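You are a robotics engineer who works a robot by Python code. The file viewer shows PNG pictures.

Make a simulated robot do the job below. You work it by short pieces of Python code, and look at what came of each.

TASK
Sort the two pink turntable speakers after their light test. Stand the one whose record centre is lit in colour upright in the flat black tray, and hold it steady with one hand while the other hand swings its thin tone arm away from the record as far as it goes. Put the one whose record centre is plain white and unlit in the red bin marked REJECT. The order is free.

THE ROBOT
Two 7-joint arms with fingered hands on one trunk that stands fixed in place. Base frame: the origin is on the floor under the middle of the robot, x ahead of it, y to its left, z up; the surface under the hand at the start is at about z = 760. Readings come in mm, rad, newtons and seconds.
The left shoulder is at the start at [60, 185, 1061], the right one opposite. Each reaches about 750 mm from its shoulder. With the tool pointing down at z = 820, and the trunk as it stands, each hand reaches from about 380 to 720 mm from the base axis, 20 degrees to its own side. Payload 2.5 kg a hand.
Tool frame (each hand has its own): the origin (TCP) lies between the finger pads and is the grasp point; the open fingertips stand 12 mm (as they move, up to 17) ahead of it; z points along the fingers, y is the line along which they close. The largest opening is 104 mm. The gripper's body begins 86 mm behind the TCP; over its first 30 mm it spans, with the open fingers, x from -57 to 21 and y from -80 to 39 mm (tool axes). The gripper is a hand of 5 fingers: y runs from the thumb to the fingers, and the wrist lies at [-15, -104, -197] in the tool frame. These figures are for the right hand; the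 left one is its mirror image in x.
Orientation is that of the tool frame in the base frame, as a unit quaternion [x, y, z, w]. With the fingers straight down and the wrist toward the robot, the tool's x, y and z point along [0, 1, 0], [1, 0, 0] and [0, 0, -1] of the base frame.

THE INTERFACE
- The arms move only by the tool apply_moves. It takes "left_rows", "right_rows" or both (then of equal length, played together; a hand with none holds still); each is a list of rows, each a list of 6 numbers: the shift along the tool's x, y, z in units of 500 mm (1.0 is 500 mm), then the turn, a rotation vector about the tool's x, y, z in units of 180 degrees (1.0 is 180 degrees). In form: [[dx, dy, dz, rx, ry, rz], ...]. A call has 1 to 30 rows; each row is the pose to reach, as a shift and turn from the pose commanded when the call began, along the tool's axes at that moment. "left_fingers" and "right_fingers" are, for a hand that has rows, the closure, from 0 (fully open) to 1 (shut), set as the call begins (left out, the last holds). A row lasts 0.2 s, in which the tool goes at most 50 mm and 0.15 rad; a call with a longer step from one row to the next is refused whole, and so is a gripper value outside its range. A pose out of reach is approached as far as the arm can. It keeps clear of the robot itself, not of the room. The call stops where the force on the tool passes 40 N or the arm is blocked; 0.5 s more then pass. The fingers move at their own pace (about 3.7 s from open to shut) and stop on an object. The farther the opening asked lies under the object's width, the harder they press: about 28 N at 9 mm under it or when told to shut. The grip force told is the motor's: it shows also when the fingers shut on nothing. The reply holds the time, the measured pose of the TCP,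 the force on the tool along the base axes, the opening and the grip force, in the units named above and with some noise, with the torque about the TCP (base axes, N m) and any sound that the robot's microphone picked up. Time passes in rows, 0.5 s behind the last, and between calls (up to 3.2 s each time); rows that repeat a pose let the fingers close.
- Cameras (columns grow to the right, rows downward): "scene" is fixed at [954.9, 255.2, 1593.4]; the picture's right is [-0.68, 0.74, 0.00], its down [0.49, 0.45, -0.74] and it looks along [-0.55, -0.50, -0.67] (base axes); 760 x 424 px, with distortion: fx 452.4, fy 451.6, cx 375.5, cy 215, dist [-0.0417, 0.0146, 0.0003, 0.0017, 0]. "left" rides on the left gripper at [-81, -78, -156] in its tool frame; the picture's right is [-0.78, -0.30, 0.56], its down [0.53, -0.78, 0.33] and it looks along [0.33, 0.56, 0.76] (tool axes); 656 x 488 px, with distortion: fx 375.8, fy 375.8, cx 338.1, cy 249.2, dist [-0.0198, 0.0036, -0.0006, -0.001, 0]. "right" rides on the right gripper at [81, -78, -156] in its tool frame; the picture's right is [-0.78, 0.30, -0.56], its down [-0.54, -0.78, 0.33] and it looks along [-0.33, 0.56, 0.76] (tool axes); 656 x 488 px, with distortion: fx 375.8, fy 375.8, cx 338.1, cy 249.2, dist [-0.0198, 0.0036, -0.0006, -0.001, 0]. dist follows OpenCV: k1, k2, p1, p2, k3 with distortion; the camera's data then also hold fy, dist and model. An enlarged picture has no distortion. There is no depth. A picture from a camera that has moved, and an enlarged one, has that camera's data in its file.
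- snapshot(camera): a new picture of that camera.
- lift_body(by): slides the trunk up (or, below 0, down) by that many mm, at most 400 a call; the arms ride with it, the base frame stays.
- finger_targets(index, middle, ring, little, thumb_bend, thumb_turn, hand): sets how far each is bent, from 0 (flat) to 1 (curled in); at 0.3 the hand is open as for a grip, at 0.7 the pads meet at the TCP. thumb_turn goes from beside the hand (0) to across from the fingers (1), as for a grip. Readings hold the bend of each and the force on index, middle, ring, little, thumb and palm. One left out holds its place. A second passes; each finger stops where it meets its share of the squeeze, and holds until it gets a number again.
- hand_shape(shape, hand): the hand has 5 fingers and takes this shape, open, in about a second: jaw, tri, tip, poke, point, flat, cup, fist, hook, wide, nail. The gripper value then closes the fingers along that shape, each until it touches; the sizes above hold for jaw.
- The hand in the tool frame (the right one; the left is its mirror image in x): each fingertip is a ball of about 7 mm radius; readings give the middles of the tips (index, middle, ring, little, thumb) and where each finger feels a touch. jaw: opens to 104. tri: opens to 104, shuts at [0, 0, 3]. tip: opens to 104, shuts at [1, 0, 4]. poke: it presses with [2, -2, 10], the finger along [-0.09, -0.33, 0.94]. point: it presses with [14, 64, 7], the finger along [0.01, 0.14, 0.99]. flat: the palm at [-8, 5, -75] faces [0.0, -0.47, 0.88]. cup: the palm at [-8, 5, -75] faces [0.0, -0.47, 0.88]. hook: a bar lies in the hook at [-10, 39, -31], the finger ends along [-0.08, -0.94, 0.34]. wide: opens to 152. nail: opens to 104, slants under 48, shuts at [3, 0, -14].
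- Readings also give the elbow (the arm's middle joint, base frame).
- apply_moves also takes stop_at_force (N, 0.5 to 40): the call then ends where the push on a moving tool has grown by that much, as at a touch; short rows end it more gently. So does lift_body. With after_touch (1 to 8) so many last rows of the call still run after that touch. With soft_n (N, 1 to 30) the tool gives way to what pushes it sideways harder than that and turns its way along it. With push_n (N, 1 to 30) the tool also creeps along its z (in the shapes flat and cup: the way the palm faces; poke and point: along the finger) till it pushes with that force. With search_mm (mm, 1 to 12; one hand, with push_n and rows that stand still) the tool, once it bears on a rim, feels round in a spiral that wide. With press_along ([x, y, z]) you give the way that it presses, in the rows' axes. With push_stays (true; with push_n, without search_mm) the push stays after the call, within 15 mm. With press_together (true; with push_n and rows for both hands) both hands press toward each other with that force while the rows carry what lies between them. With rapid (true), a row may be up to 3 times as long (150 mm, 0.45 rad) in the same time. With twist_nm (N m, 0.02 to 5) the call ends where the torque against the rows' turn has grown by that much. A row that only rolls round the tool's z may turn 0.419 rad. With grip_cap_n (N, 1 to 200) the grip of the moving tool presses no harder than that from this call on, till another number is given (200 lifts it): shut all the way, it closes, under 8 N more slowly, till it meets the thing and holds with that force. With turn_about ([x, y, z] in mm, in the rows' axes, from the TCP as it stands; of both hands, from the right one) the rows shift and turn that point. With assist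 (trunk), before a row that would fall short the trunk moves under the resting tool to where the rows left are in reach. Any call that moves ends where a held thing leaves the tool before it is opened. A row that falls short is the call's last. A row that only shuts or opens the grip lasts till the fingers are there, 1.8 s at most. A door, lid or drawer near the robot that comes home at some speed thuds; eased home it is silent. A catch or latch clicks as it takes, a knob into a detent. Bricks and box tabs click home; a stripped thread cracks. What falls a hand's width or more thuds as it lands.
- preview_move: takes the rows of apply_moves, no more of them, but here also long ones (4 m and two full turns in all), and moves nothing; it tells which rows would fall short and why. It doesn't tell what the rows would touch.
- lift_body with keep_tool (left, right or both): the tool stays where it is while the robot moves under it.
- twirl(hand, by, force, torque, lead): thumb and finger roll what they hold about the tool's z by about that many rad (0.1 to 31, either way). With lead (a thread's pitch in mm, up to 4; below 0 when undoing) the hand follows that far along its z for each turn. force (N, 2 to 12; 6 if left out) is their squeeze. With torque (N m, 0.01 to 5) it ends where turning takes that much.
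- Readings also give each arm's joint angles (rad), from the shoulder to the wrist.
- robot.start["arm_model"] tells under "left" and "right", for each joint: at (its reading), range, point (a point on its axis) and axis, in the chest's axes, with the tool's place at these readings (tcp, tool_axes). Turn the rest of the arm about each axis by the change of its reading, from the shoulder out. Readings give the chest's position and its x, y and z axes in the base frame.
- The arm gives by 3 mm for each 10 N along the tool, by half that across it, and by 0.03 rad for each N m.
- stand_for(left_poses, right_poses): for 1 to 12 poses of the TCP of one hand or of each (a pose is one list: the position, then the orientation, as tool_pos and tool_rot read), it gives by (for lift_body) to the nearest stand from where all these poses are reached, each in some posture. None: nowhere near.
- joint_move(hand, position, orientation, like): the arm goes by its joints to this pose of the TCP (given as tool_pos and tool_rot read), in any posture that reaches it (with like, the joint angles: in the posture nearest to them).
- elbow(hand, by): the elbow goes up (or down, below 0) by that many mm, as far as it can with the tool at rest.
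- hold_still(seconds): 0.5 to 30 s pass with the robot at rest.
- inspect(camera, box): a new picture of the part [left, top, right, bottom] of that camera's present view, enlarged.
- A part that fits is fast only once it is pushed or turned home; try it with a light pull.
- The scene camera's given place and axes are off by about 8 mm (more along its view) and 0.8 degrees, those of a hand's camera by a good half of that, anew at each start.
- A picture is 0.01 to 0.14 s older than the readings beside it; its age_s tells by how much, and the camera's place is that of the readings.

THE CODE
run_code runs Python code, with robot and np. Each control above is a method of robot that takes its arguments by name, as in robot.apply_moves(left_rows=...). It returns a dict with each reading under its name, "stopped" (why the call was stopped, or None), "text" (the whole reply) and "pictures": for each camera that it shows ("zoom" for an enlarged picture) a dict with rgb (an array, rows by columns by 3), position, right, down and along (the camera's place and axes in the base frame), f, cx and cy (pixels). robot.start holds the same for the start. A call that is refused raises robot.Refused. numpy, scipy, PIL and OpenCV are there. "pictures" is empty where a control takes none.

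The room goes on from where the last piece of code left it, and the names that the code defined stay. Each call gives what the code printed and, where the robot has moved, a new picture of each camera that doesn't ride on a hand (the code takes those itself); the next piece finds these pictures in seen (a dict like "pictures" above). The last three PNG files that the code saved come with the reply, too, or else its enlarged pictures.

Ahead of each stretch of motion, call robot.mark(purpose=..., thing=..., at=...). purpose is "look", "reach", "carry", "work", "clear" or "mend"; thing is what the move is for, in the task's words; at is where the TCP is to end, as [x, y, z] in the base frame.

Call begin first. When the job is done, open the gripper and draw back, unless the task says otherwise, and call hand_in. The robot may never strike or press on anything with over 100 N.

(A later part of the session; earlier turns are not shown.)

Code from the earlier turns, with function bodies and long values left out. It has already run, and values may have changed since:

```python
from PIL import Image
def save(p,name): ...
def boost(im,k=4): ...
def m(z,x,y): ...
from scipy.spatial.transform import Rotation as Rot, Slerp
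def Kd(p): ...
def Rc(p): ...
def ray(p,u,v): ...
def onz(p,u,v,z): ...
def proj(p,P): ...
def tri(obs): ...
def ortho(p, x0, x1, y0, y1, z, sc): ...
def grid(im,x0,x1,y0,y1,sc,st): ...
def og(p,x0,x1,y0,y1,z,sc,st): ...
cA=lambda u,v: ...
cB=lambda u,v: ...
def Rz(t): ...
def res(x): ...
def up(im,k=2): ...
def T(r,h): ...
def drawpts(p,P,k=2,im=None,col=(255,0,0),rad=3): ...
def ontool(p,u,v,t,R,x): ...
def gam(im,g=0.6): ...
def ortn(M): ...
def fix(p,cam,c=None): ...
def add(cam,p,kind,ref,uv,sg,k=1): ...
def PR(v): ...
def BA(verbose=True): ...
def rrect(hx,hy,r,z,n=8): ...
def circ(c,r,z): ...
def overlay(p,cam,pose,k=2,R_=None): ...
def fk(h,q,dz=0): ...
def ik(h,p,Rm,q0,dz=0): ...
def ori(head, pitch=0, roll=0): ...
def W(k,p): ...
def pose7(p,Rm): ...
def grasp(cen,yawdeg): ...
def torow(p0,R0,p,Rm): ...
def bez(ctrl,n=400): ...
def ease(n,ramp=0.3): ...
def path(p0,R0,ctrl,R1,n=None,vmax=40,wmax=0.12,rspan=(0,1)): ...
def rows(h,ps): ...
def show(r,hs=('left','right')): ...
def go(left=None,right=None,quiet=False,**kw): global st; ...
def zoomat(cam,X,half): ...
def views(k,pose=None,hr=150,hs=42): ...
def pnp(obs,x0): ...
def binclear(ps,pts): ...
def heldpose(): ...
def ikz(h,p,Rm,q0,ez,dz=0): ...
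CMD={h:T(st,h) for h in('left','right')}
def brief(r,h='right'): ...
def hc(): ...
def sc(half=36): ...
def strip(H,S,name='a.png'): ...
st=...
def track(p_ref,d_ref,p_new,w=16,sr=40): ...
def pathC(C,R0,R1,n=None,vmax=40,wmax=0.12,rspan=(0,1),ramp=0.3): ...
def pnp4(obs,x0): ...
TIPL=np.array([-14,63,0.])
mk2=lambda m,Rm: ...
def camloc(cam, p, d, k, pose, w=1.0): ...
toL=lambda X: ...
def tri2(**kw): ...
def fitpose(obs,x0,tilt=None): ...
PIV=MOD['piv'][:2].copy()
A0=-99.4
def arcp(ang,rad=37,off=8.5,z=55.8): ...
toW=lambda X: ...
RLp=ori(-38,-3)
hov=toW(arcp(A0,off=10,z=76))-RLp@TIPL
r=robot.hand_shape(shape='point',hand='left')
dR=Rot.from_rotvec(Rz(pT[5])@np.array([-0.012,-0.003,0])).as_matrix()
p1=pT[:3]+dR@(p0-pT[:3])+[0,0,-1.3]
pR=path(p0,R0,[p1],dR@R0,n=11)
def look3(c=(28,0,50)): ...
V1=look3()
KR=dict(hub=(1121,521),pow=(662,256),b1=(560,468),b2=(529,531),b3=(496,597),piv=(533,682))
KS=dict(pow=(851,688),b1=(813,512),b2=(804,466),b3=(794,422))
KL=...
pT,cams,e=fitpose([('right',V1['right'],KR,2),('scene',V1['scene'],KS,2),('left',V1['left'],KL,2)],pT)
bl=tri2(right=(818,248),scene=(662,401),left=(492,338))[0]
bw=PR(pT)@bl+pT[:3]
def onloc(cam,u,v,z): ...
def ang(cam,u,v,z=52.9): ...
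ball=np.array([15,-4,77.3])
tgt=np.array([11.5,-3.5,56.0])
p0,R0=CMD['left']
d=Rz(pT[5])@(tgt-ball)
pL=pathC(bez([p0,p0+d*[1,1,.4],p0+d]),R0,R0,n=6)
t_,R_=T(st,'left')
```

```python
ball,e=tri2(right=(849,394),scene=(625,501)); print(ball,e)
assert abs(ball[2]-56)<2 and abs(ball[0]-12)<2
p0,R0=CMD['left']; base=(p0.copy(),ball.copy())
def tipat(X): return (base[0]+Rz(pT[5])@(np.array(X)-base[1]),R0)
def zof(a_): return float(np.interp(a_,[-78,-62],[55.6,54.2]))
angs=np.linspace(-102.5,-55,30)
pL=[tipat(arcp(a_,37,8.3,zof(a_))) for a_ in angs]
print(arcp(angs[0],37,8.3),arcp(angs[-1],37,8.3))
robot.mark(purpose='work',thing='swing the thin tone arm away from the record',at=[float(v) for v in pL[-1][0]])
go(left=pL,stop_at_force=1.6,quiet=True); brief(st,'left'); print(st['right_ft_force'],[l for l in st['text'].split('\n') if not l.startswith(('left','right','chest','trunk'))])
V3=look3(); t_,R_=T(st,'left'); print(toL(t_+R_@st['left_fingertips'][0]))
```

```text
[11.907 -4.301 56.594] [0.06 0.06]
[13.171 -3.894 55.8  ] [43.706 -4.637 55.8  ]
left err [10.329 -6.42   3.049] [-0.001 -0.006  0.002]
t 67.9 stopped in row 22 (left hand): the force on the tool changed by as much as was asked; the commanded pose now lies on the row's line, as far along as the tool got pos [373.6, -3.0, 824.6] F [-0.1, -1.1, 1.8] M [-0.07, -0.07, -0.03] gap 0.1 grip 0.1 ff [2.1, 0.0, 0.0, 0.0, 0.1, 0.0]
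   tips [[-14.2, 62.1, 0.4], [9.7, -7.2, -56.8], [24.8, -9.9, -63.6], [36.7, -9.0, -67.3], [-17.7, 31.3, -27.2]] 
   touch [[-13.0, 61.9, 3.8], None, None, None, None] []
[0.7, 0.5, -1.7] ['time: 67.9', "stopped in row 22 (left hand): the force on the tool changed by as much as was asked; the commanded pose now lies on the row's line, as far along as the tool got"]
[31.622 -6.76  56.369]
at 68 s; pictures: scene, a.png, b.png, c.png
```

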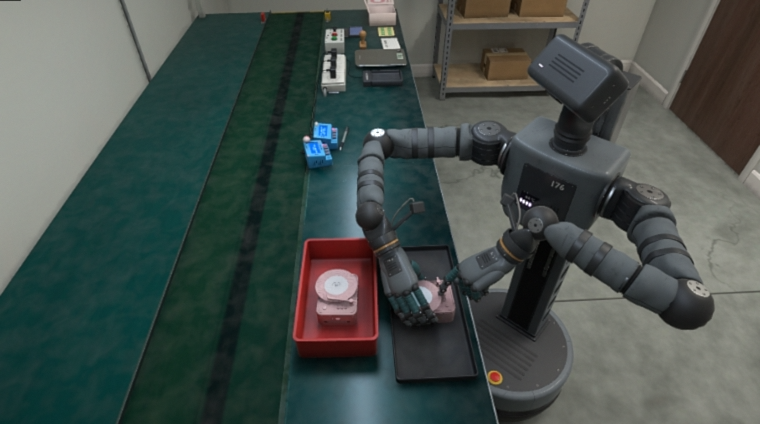

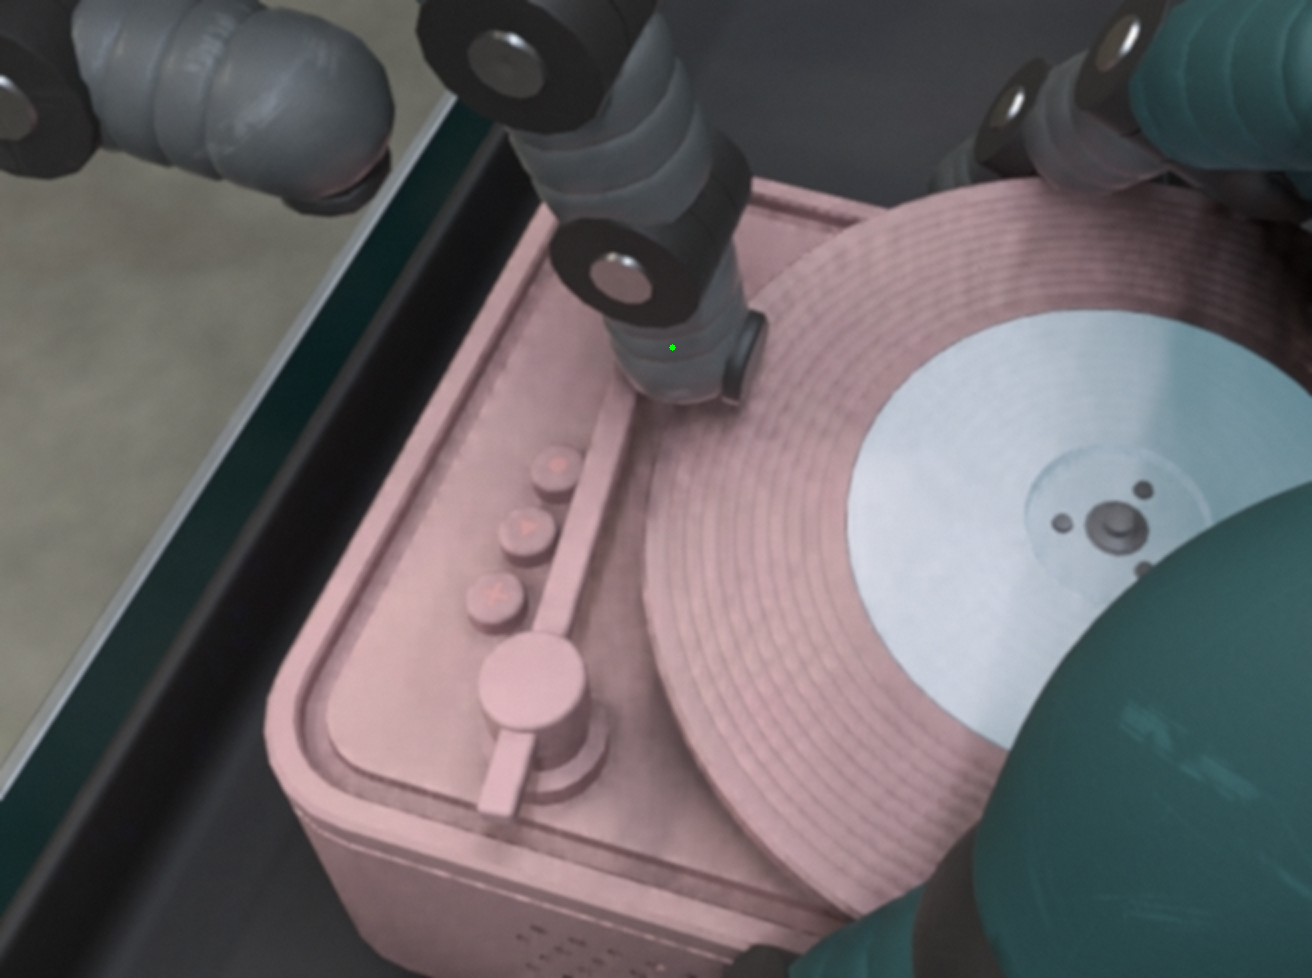

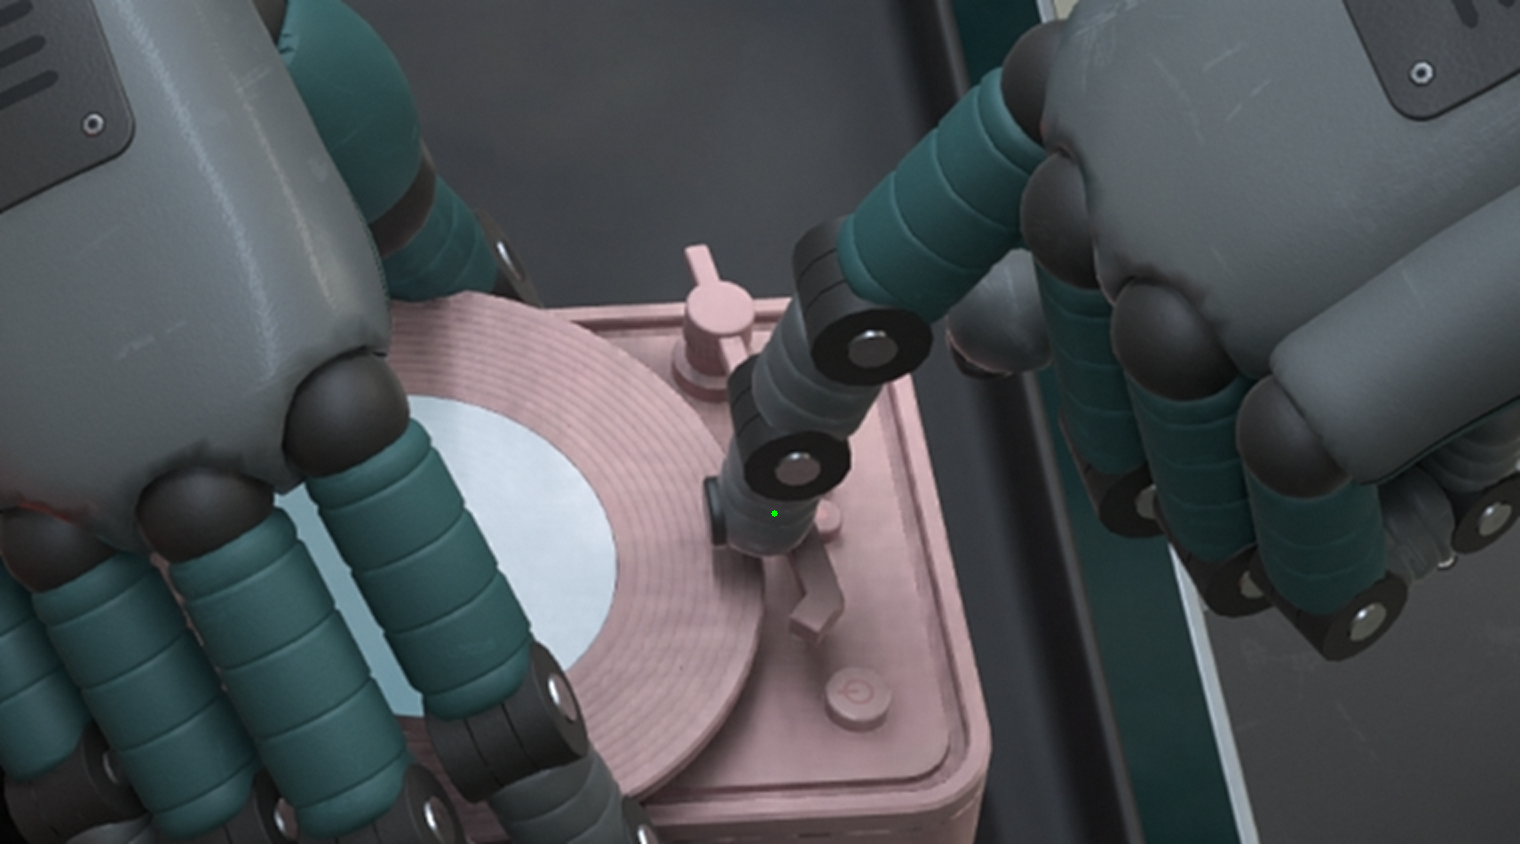

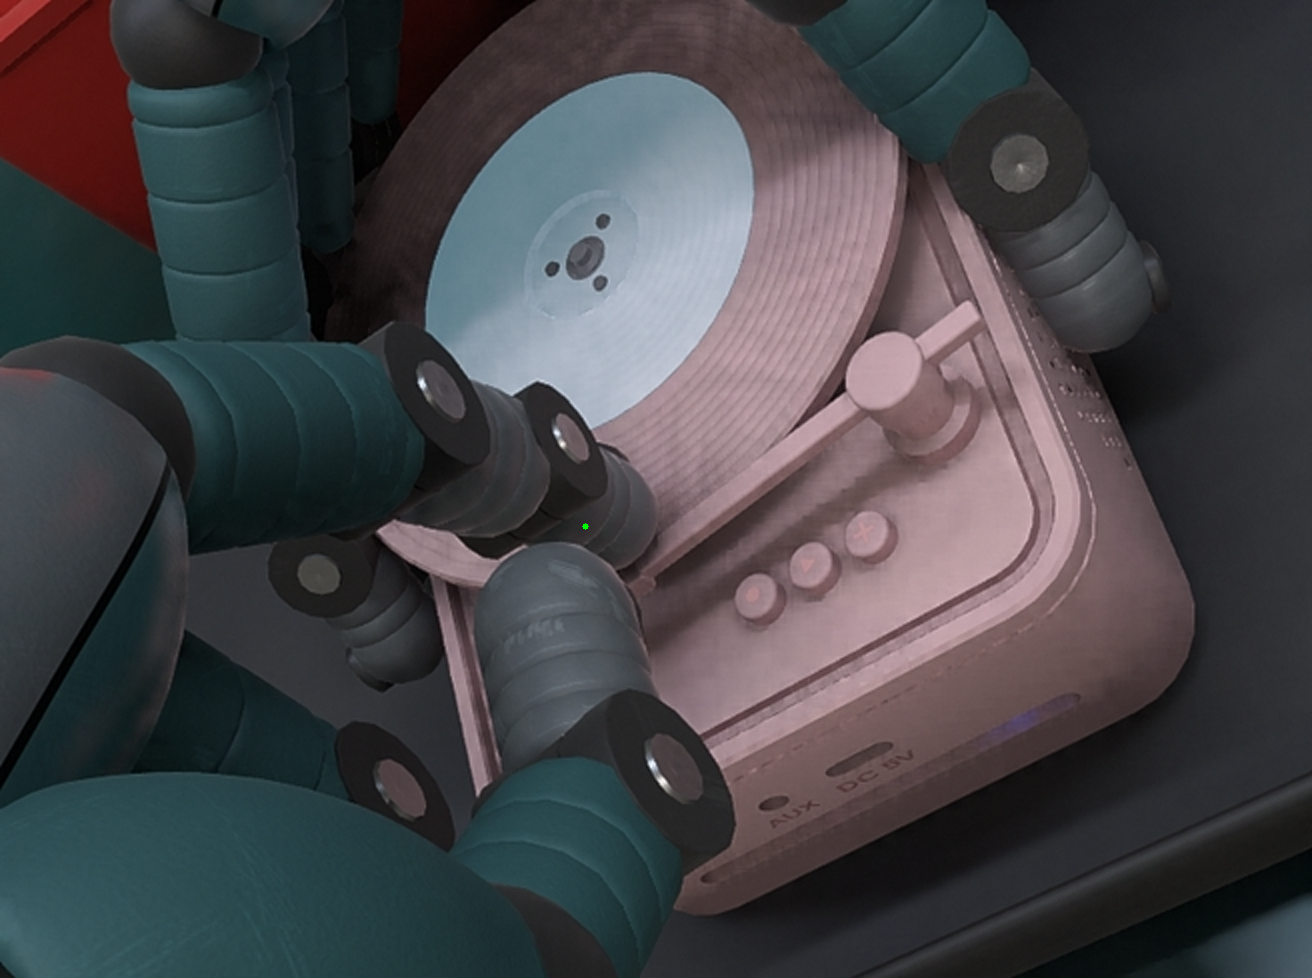

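```python
KR=dict(hub=(1120,521),b1=(557,467),b2=(526,530),b3=(495,596),piv=(531,681))
KS=dict(pow=(858,692),piv=(719,308))
KL=dict(hub=(583,254),b1=(756,596),b2=(810,564),b3=(867,533),piv=(884,372),aux=(774,804),usb=(859,760),s1=(699,881),s2=(1081,697))
pT,cams,e=fitpose([('right',V3['right'],KR,2),('scene',V3['scene'],KS,2),('left',V3['left'],KL,2)],pT); print(pT,np.degrees(pT[3:]),e)
ball,e=tri2(right=(681,332),scene=(770,509)); print('ball',ball,e,tri2(right=(681,332),scene=(770,509),left=(600,516)))
print(ang('right',616,400),ang('left',640,568),ang('scene',822,575))
print('touch',toL(t_+R_@st['left_touch'][0]),'tip',toL(t_+R_@st['left_fingertips'][0]))
```

```text
[430.893 -77.826 764.952   0.     -0.003   2.36 ] [  0.014  -0.148 135.195] 28.219128202716373
ball [29.656 -6.203 56.677] [0.36 0.36] (array([29.487, -6.169, 56.952]), array([0.3 , 0.5 , 0.28]))
(np.float64(-81.9), np.float64(29.9)) (np.float64(-80.1), np.float64(36.0)) (np.float64(-81.6), np.float64(45.2))
touch [30.752 -7.231 52.798] tip [30.257 -6.071 56.182]
at 68 s; pictures: none, as the robot has not moved
```

```python
p0,R0=CMD['left']; Lr=lambda v:Rz(pT[5])@np.array(v,float)
robot.mark(purpose='work',thing='swing the thin tone arm away from the record',at=[float(v) for v in p0+Lr([-5.5,-1.5,-1.2])])
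go(left=[(p0+Lr(v),R0) for v in([-2,-.5,0],[-4.5,-1.2,-.4],[-5.5,-1.5,-1.2])],quiet=True); brief(st,'left'); print(st['right_ft_force'])
V4=look3(); t_,R_=T(st,'left'); print(toL(t_+R_@st['left_fingertips'][0]))
```

```text
left err [-0.759 -0.488 -0.4  ] [-0.     0.    -0.003]
t 68.8 None pos [377.8, -6.3, 823.0] F [0.2, -0.3, 0.7] M [-0.07, -0.04, -0.01] gap 95.9 grip 0.0 ff [1.1, 0.0, 0.0, 0.1, 0.0, 0.1]
   tips [[-14.1, 60.3, 0.1], [9.7, -7.2, -56.8], [24.8, -9.9, -63.6], [36.7, -9.0, -67.3], [-17.7, 31.3, -27.2]] 
   touch [[-13.6, 55.1, 2.9], None, None, None, None] []
[-1.4, 0.9, -0.9]
[26.749 -6.409 54.979]
at 69 s; pictures: scene, a.png, b.png, c.png
```

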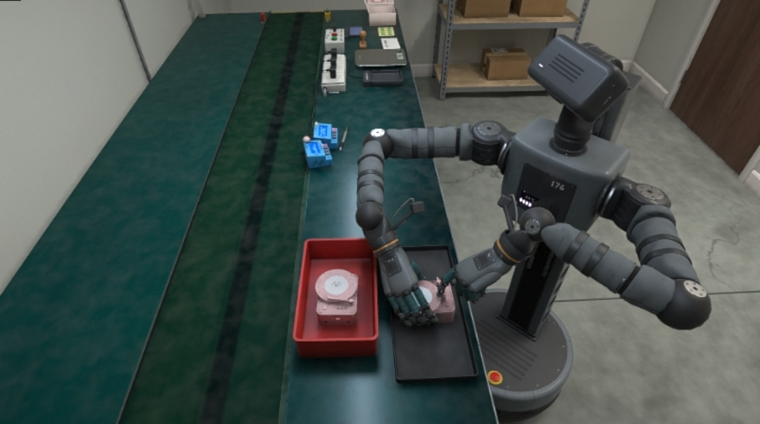

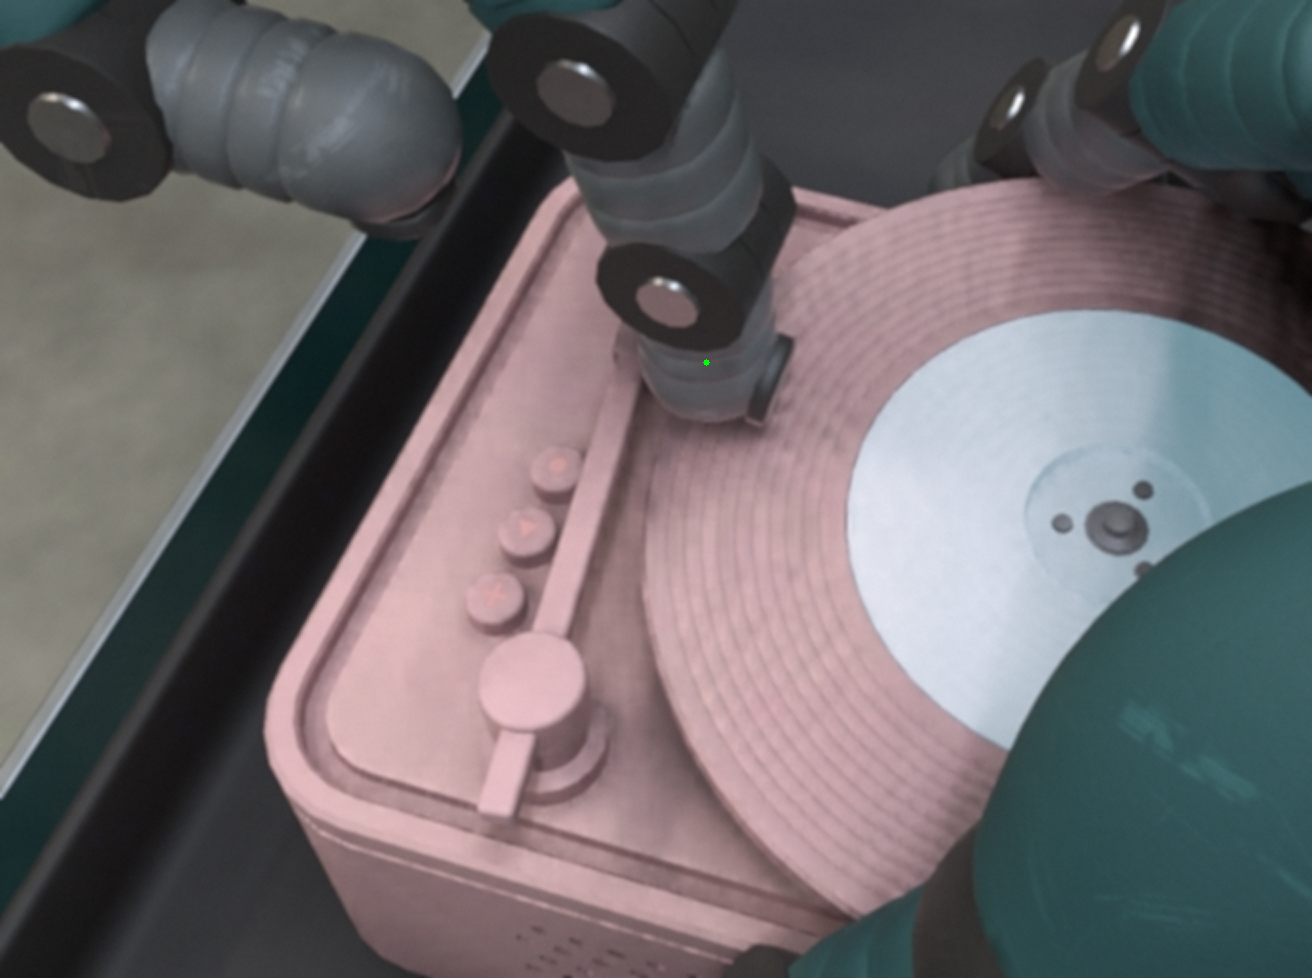

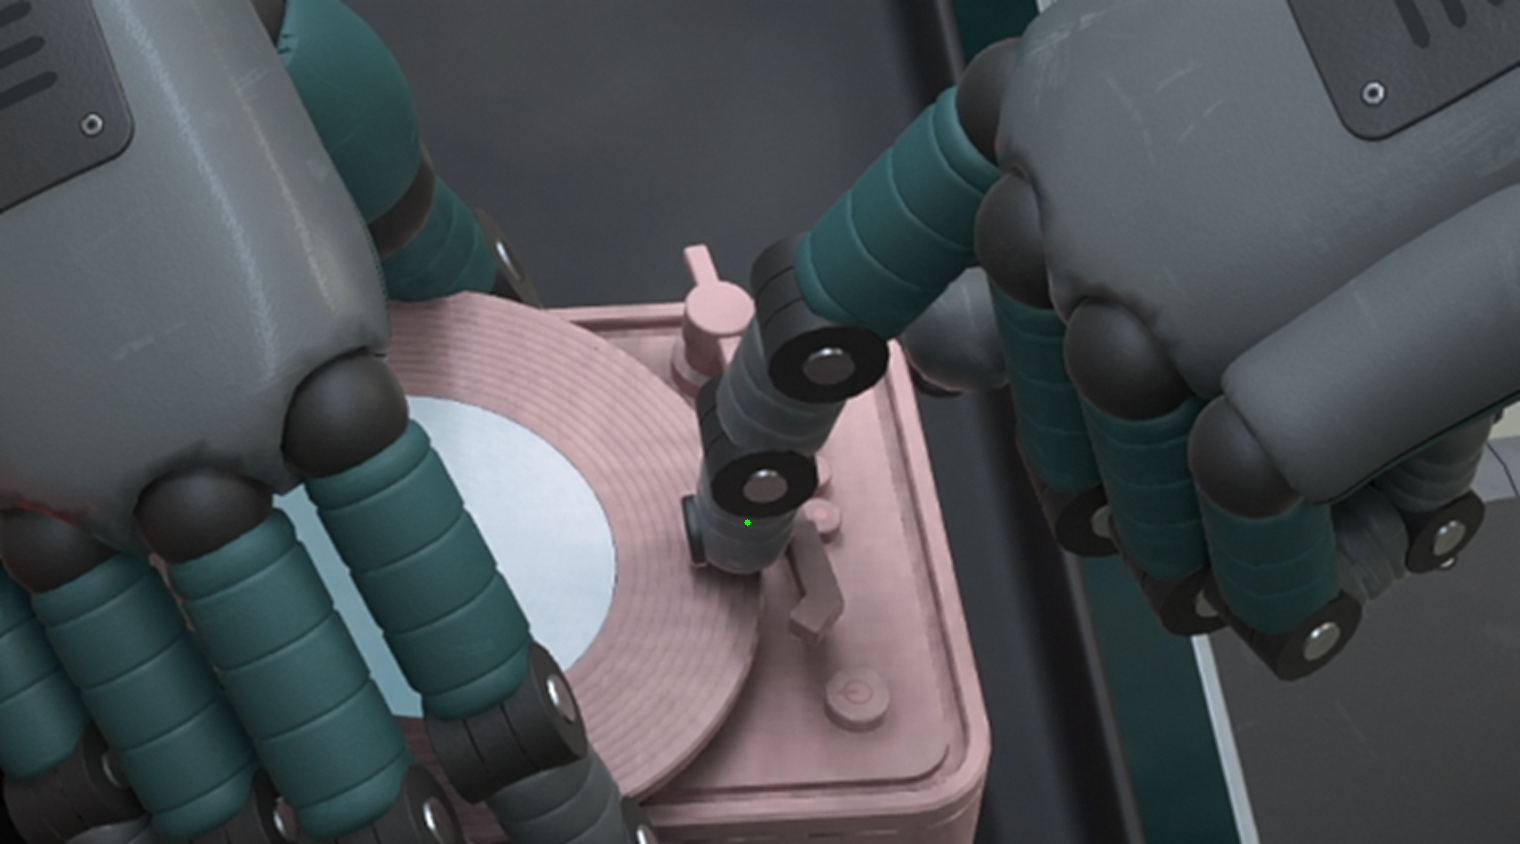

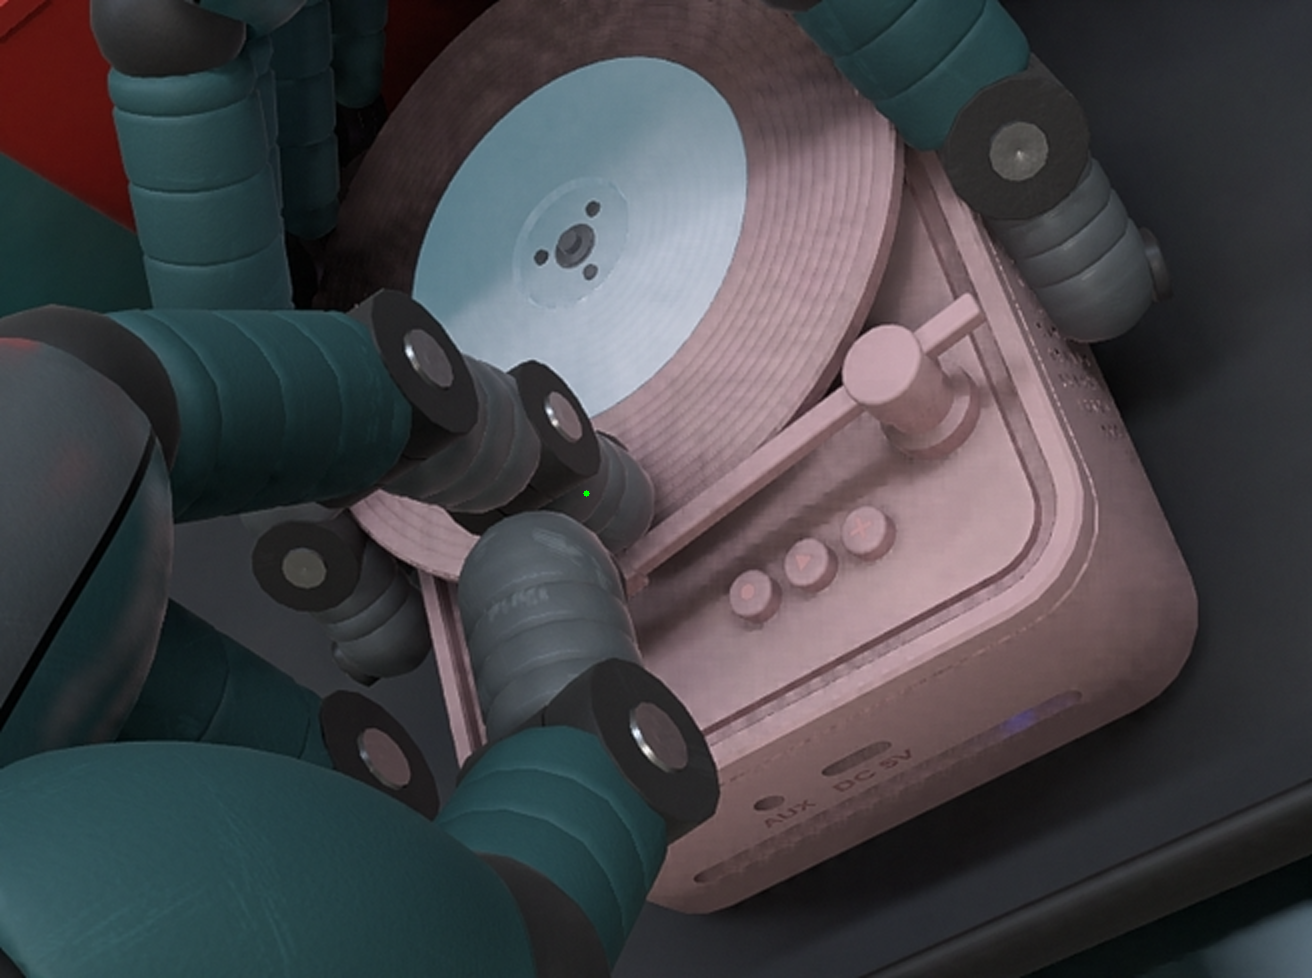

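```python
p0,R0=CMD['left']
pL=[(p0+Lr([0.6*i,0.1*i,-0.05*i]),R0) for i in range(1,12)]
robot.mark(purpose='work',thing='swing the thin tone arm away from the record',at=[float(v) for v in pL[-1][0]])
go(left=pL,stop_at_force=3.0,quiet=True); brief(st,'left'); print(st['right_ft_force'],'local F',Rz(pT[5]).T@st['left_ft_force'])
V5=look3(); t_,R_=T(st,'left'); print(toL(t_+R_@st['left_fingertips'][0]))
```

```text
left err [ 0.499 -0.559 -0.45 ] [-0.001 -0.003 -0.   ]
t 71.5 None pos [373.6, -2.5, 822.4] F [2.0, -1.3, 1.4] M [-0.07, -0.07, 0.01] gap 0.0 grip 0.1 ff [2.9, 0.1, 0.0, 0.0, 0.1, 0.1]
   tips [[-13.7, 65.2, -0.8], [9.7, -7.2, -56.8], [24.8, -9.9, -63.6], [36.7, -9.0, -67.3], [-17.7, 31.3, -27.2]] 
   touch [[-12.8, 60.7, 2.3], None, None, None, None] []
[-2.0, 0.9, -1.0] local F [-2.335 -0.487  1.4  ]
[27.53  -7.3   55.204]
at 72 s; pictures: scene, a.png, b.png, c.png
```

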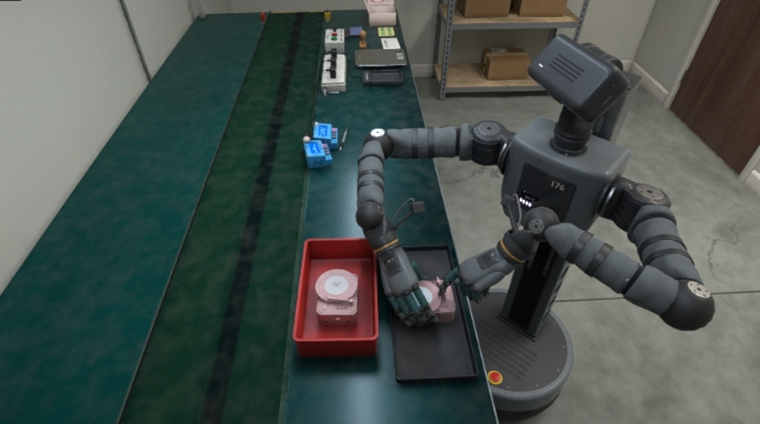

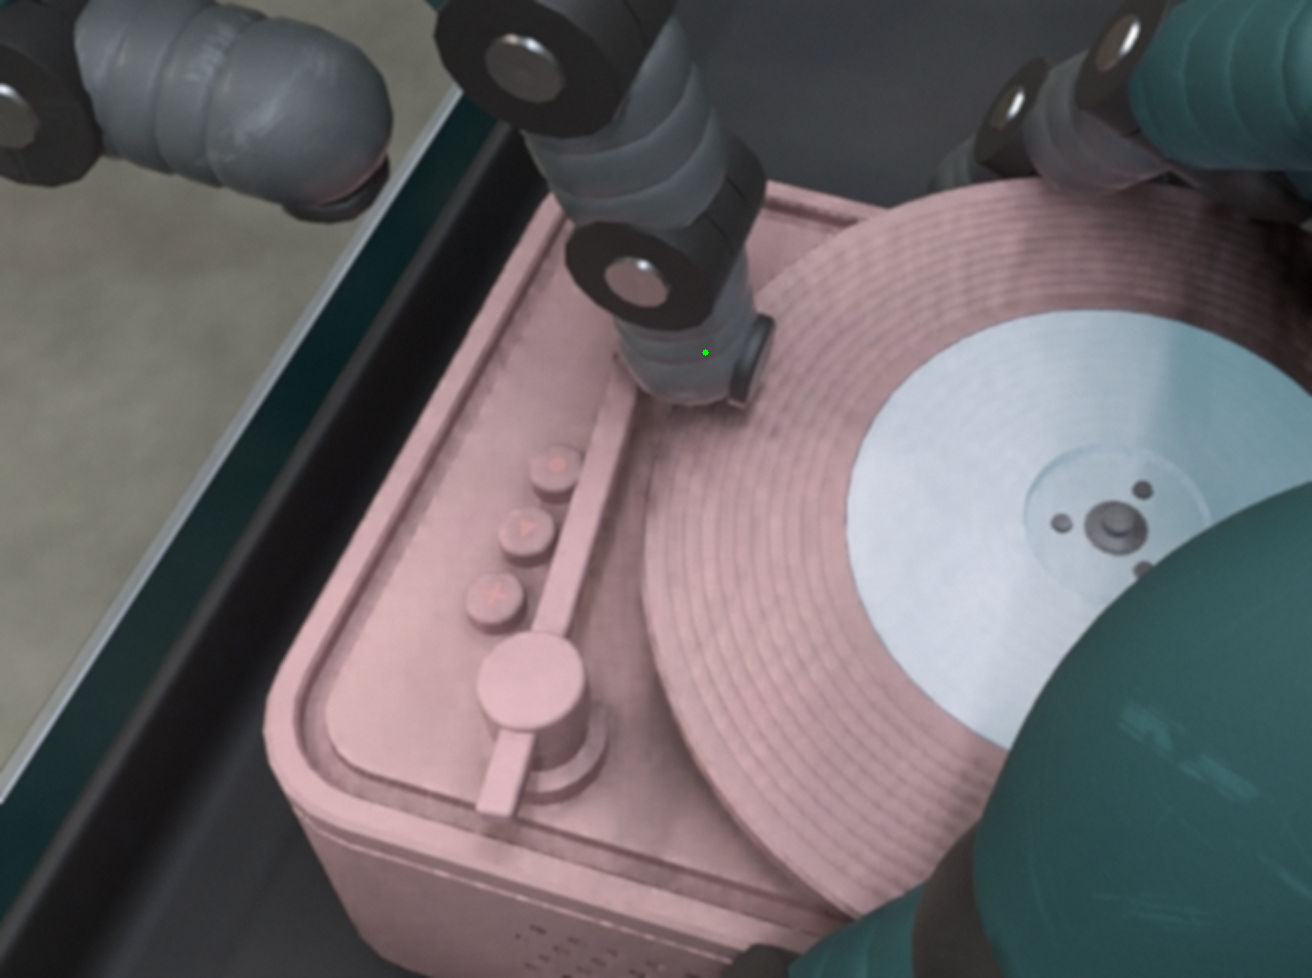

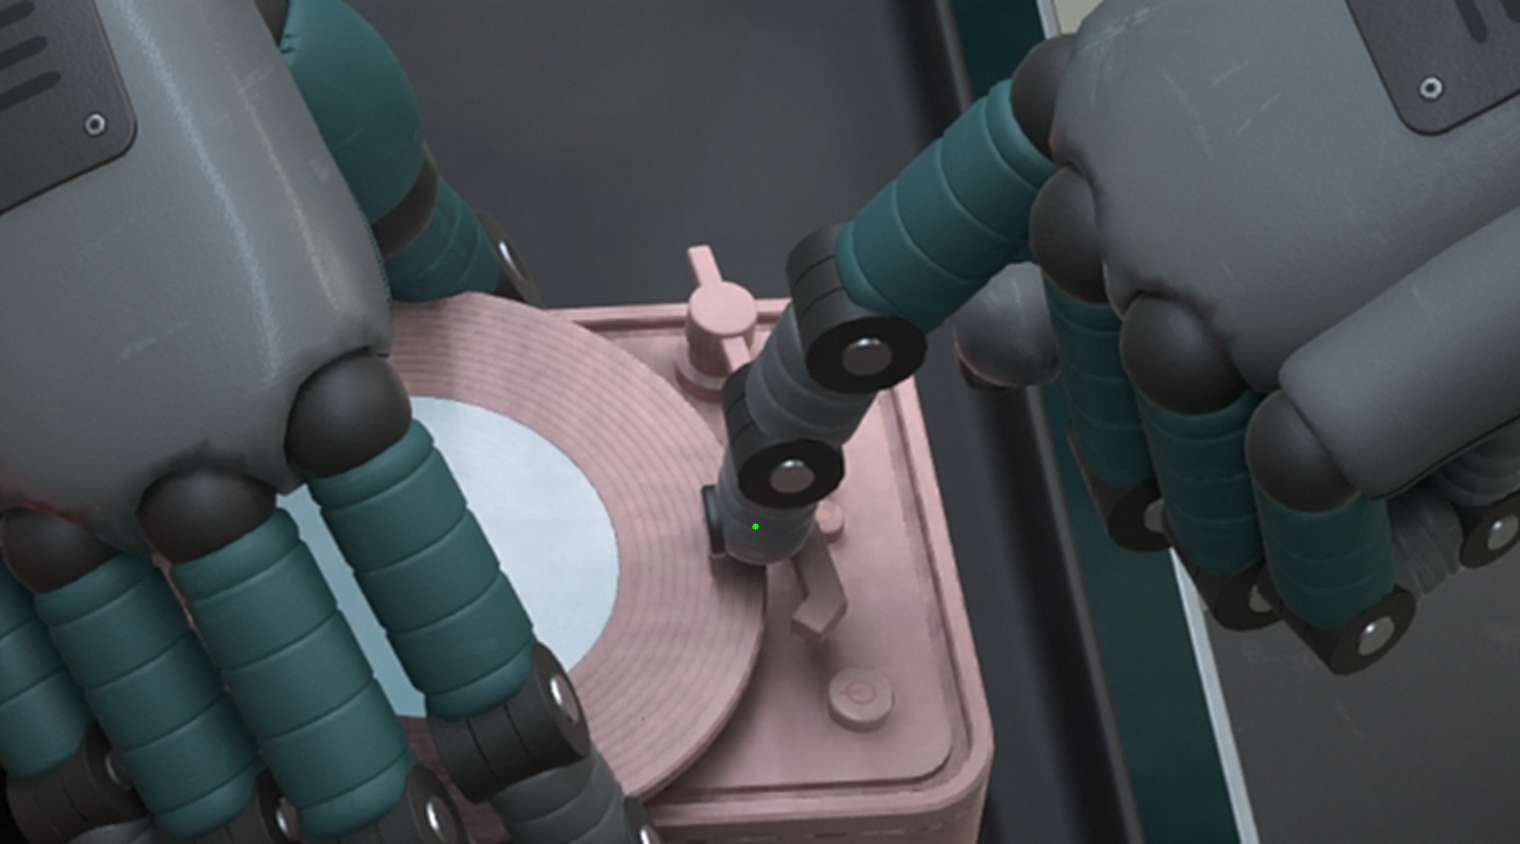

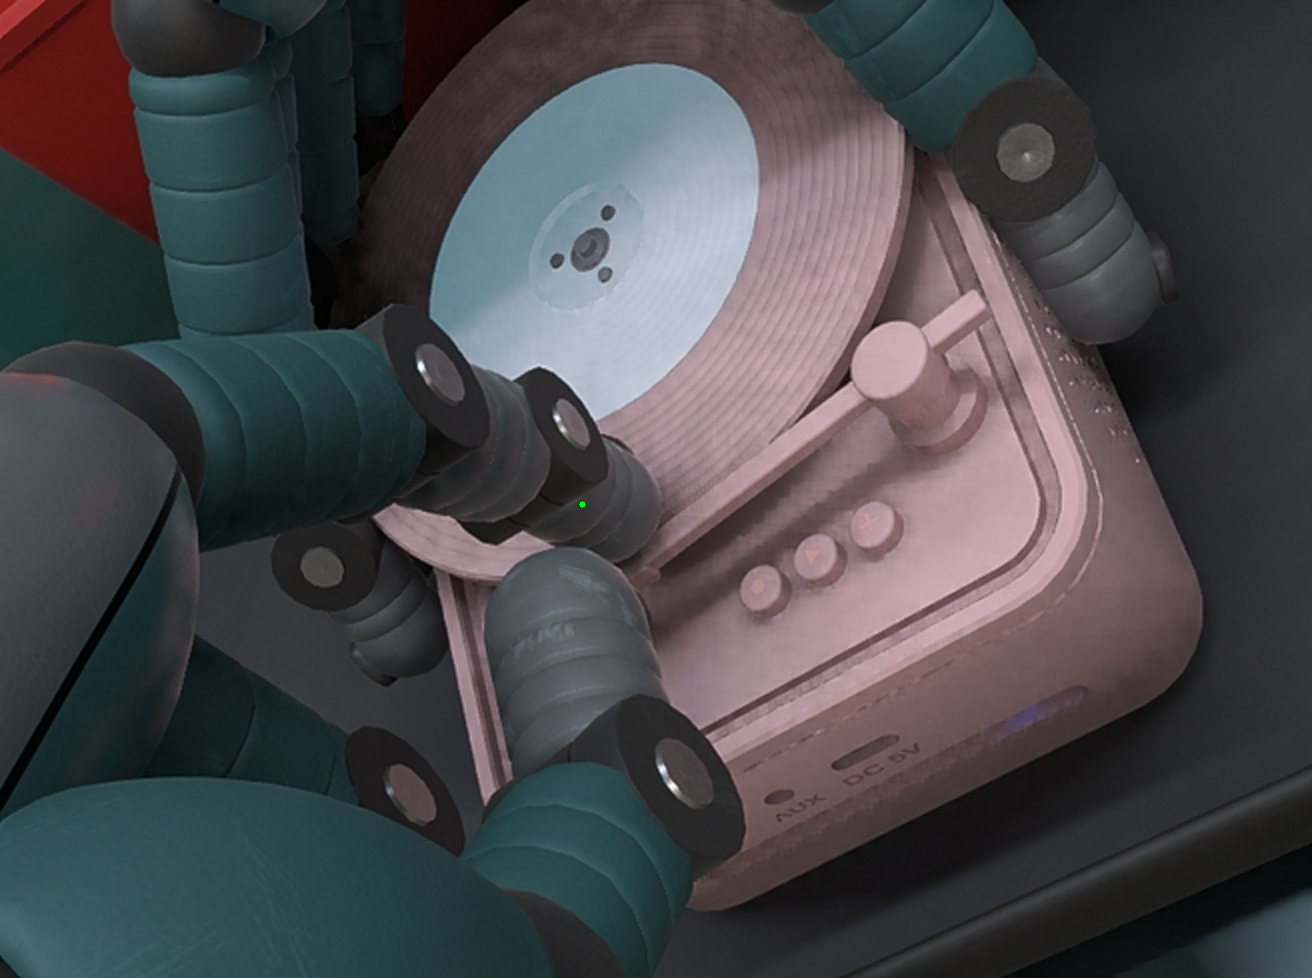

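```python
p0,R0=CMD['left']; Lend=np.array([375,95,925.])
a1=p0+Lr([-6.5,-1,4]); a2=p0+Lr([-7,-1,18])
pL=[(p0+Lr([-3,-.5,.5]),R0),(a1,R0)]+pathC(bez([a1,a2,a2+[0,0,35],Lend]),R0,R0,vmax=30)
robot.mark(purpose='clear',thing='thin tone arm of the lit speaker',at=[float(v) for v in Lend])
print(robot.preview_move(left_rows=rows('left',pL))['text'][:80])
go(left=pL,quiet=True); brief(st,'left'); brief(st,'right')
V6=look3()
```

```text
every row is in reach
left fingertips at the last pose, as now bent (base frame)
left err [ 0.   1.  -1.3] [0.003 0.004 0.   ]
t 73.8 None pos [375.0, 96.0, 923.7] F [0.4, -0.2, 0.6] M [-0.01, -0.02, 0.03] gap 96.0 grip 0.2 ff [0.1, 0.1, 0.1, 0.0, 0.0, 0.0]
   tips [[-13.5, 63.8, -0.4], [9.7, -7.2, -56.8], [24.8, -9.9, -63.6], [36.7, -9.0, -67.3], [-17.7, 31.3, -27.2]] 
   touch None []
t 73.8 None pos [426.6, -75.2, 790.2] F [0.1, 0.2, -0.2] M [0.01, -0.04, -0.04] gap 88.6 grip 27.9 ff [9.0, 14.7, 6.4, 0.1, 29.5, 0.2]
   tips [[6.1, 57.3, 1.8], [-11.9, 47.9, 4.5], [-27.9, 48.1, 1.2], [-42.8, 58.2, -20.3], [-0.3, -48.1, 3.9]] 
   touch [[4.8, 51.1, -18.8], [-11.2, 44.2, 3.9], [-28.1, 42.6, 0.9], None, [0.6, -39.0, -26.6]] []
at 74 s; pictures: scene, a.png, b.png, c.png
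```

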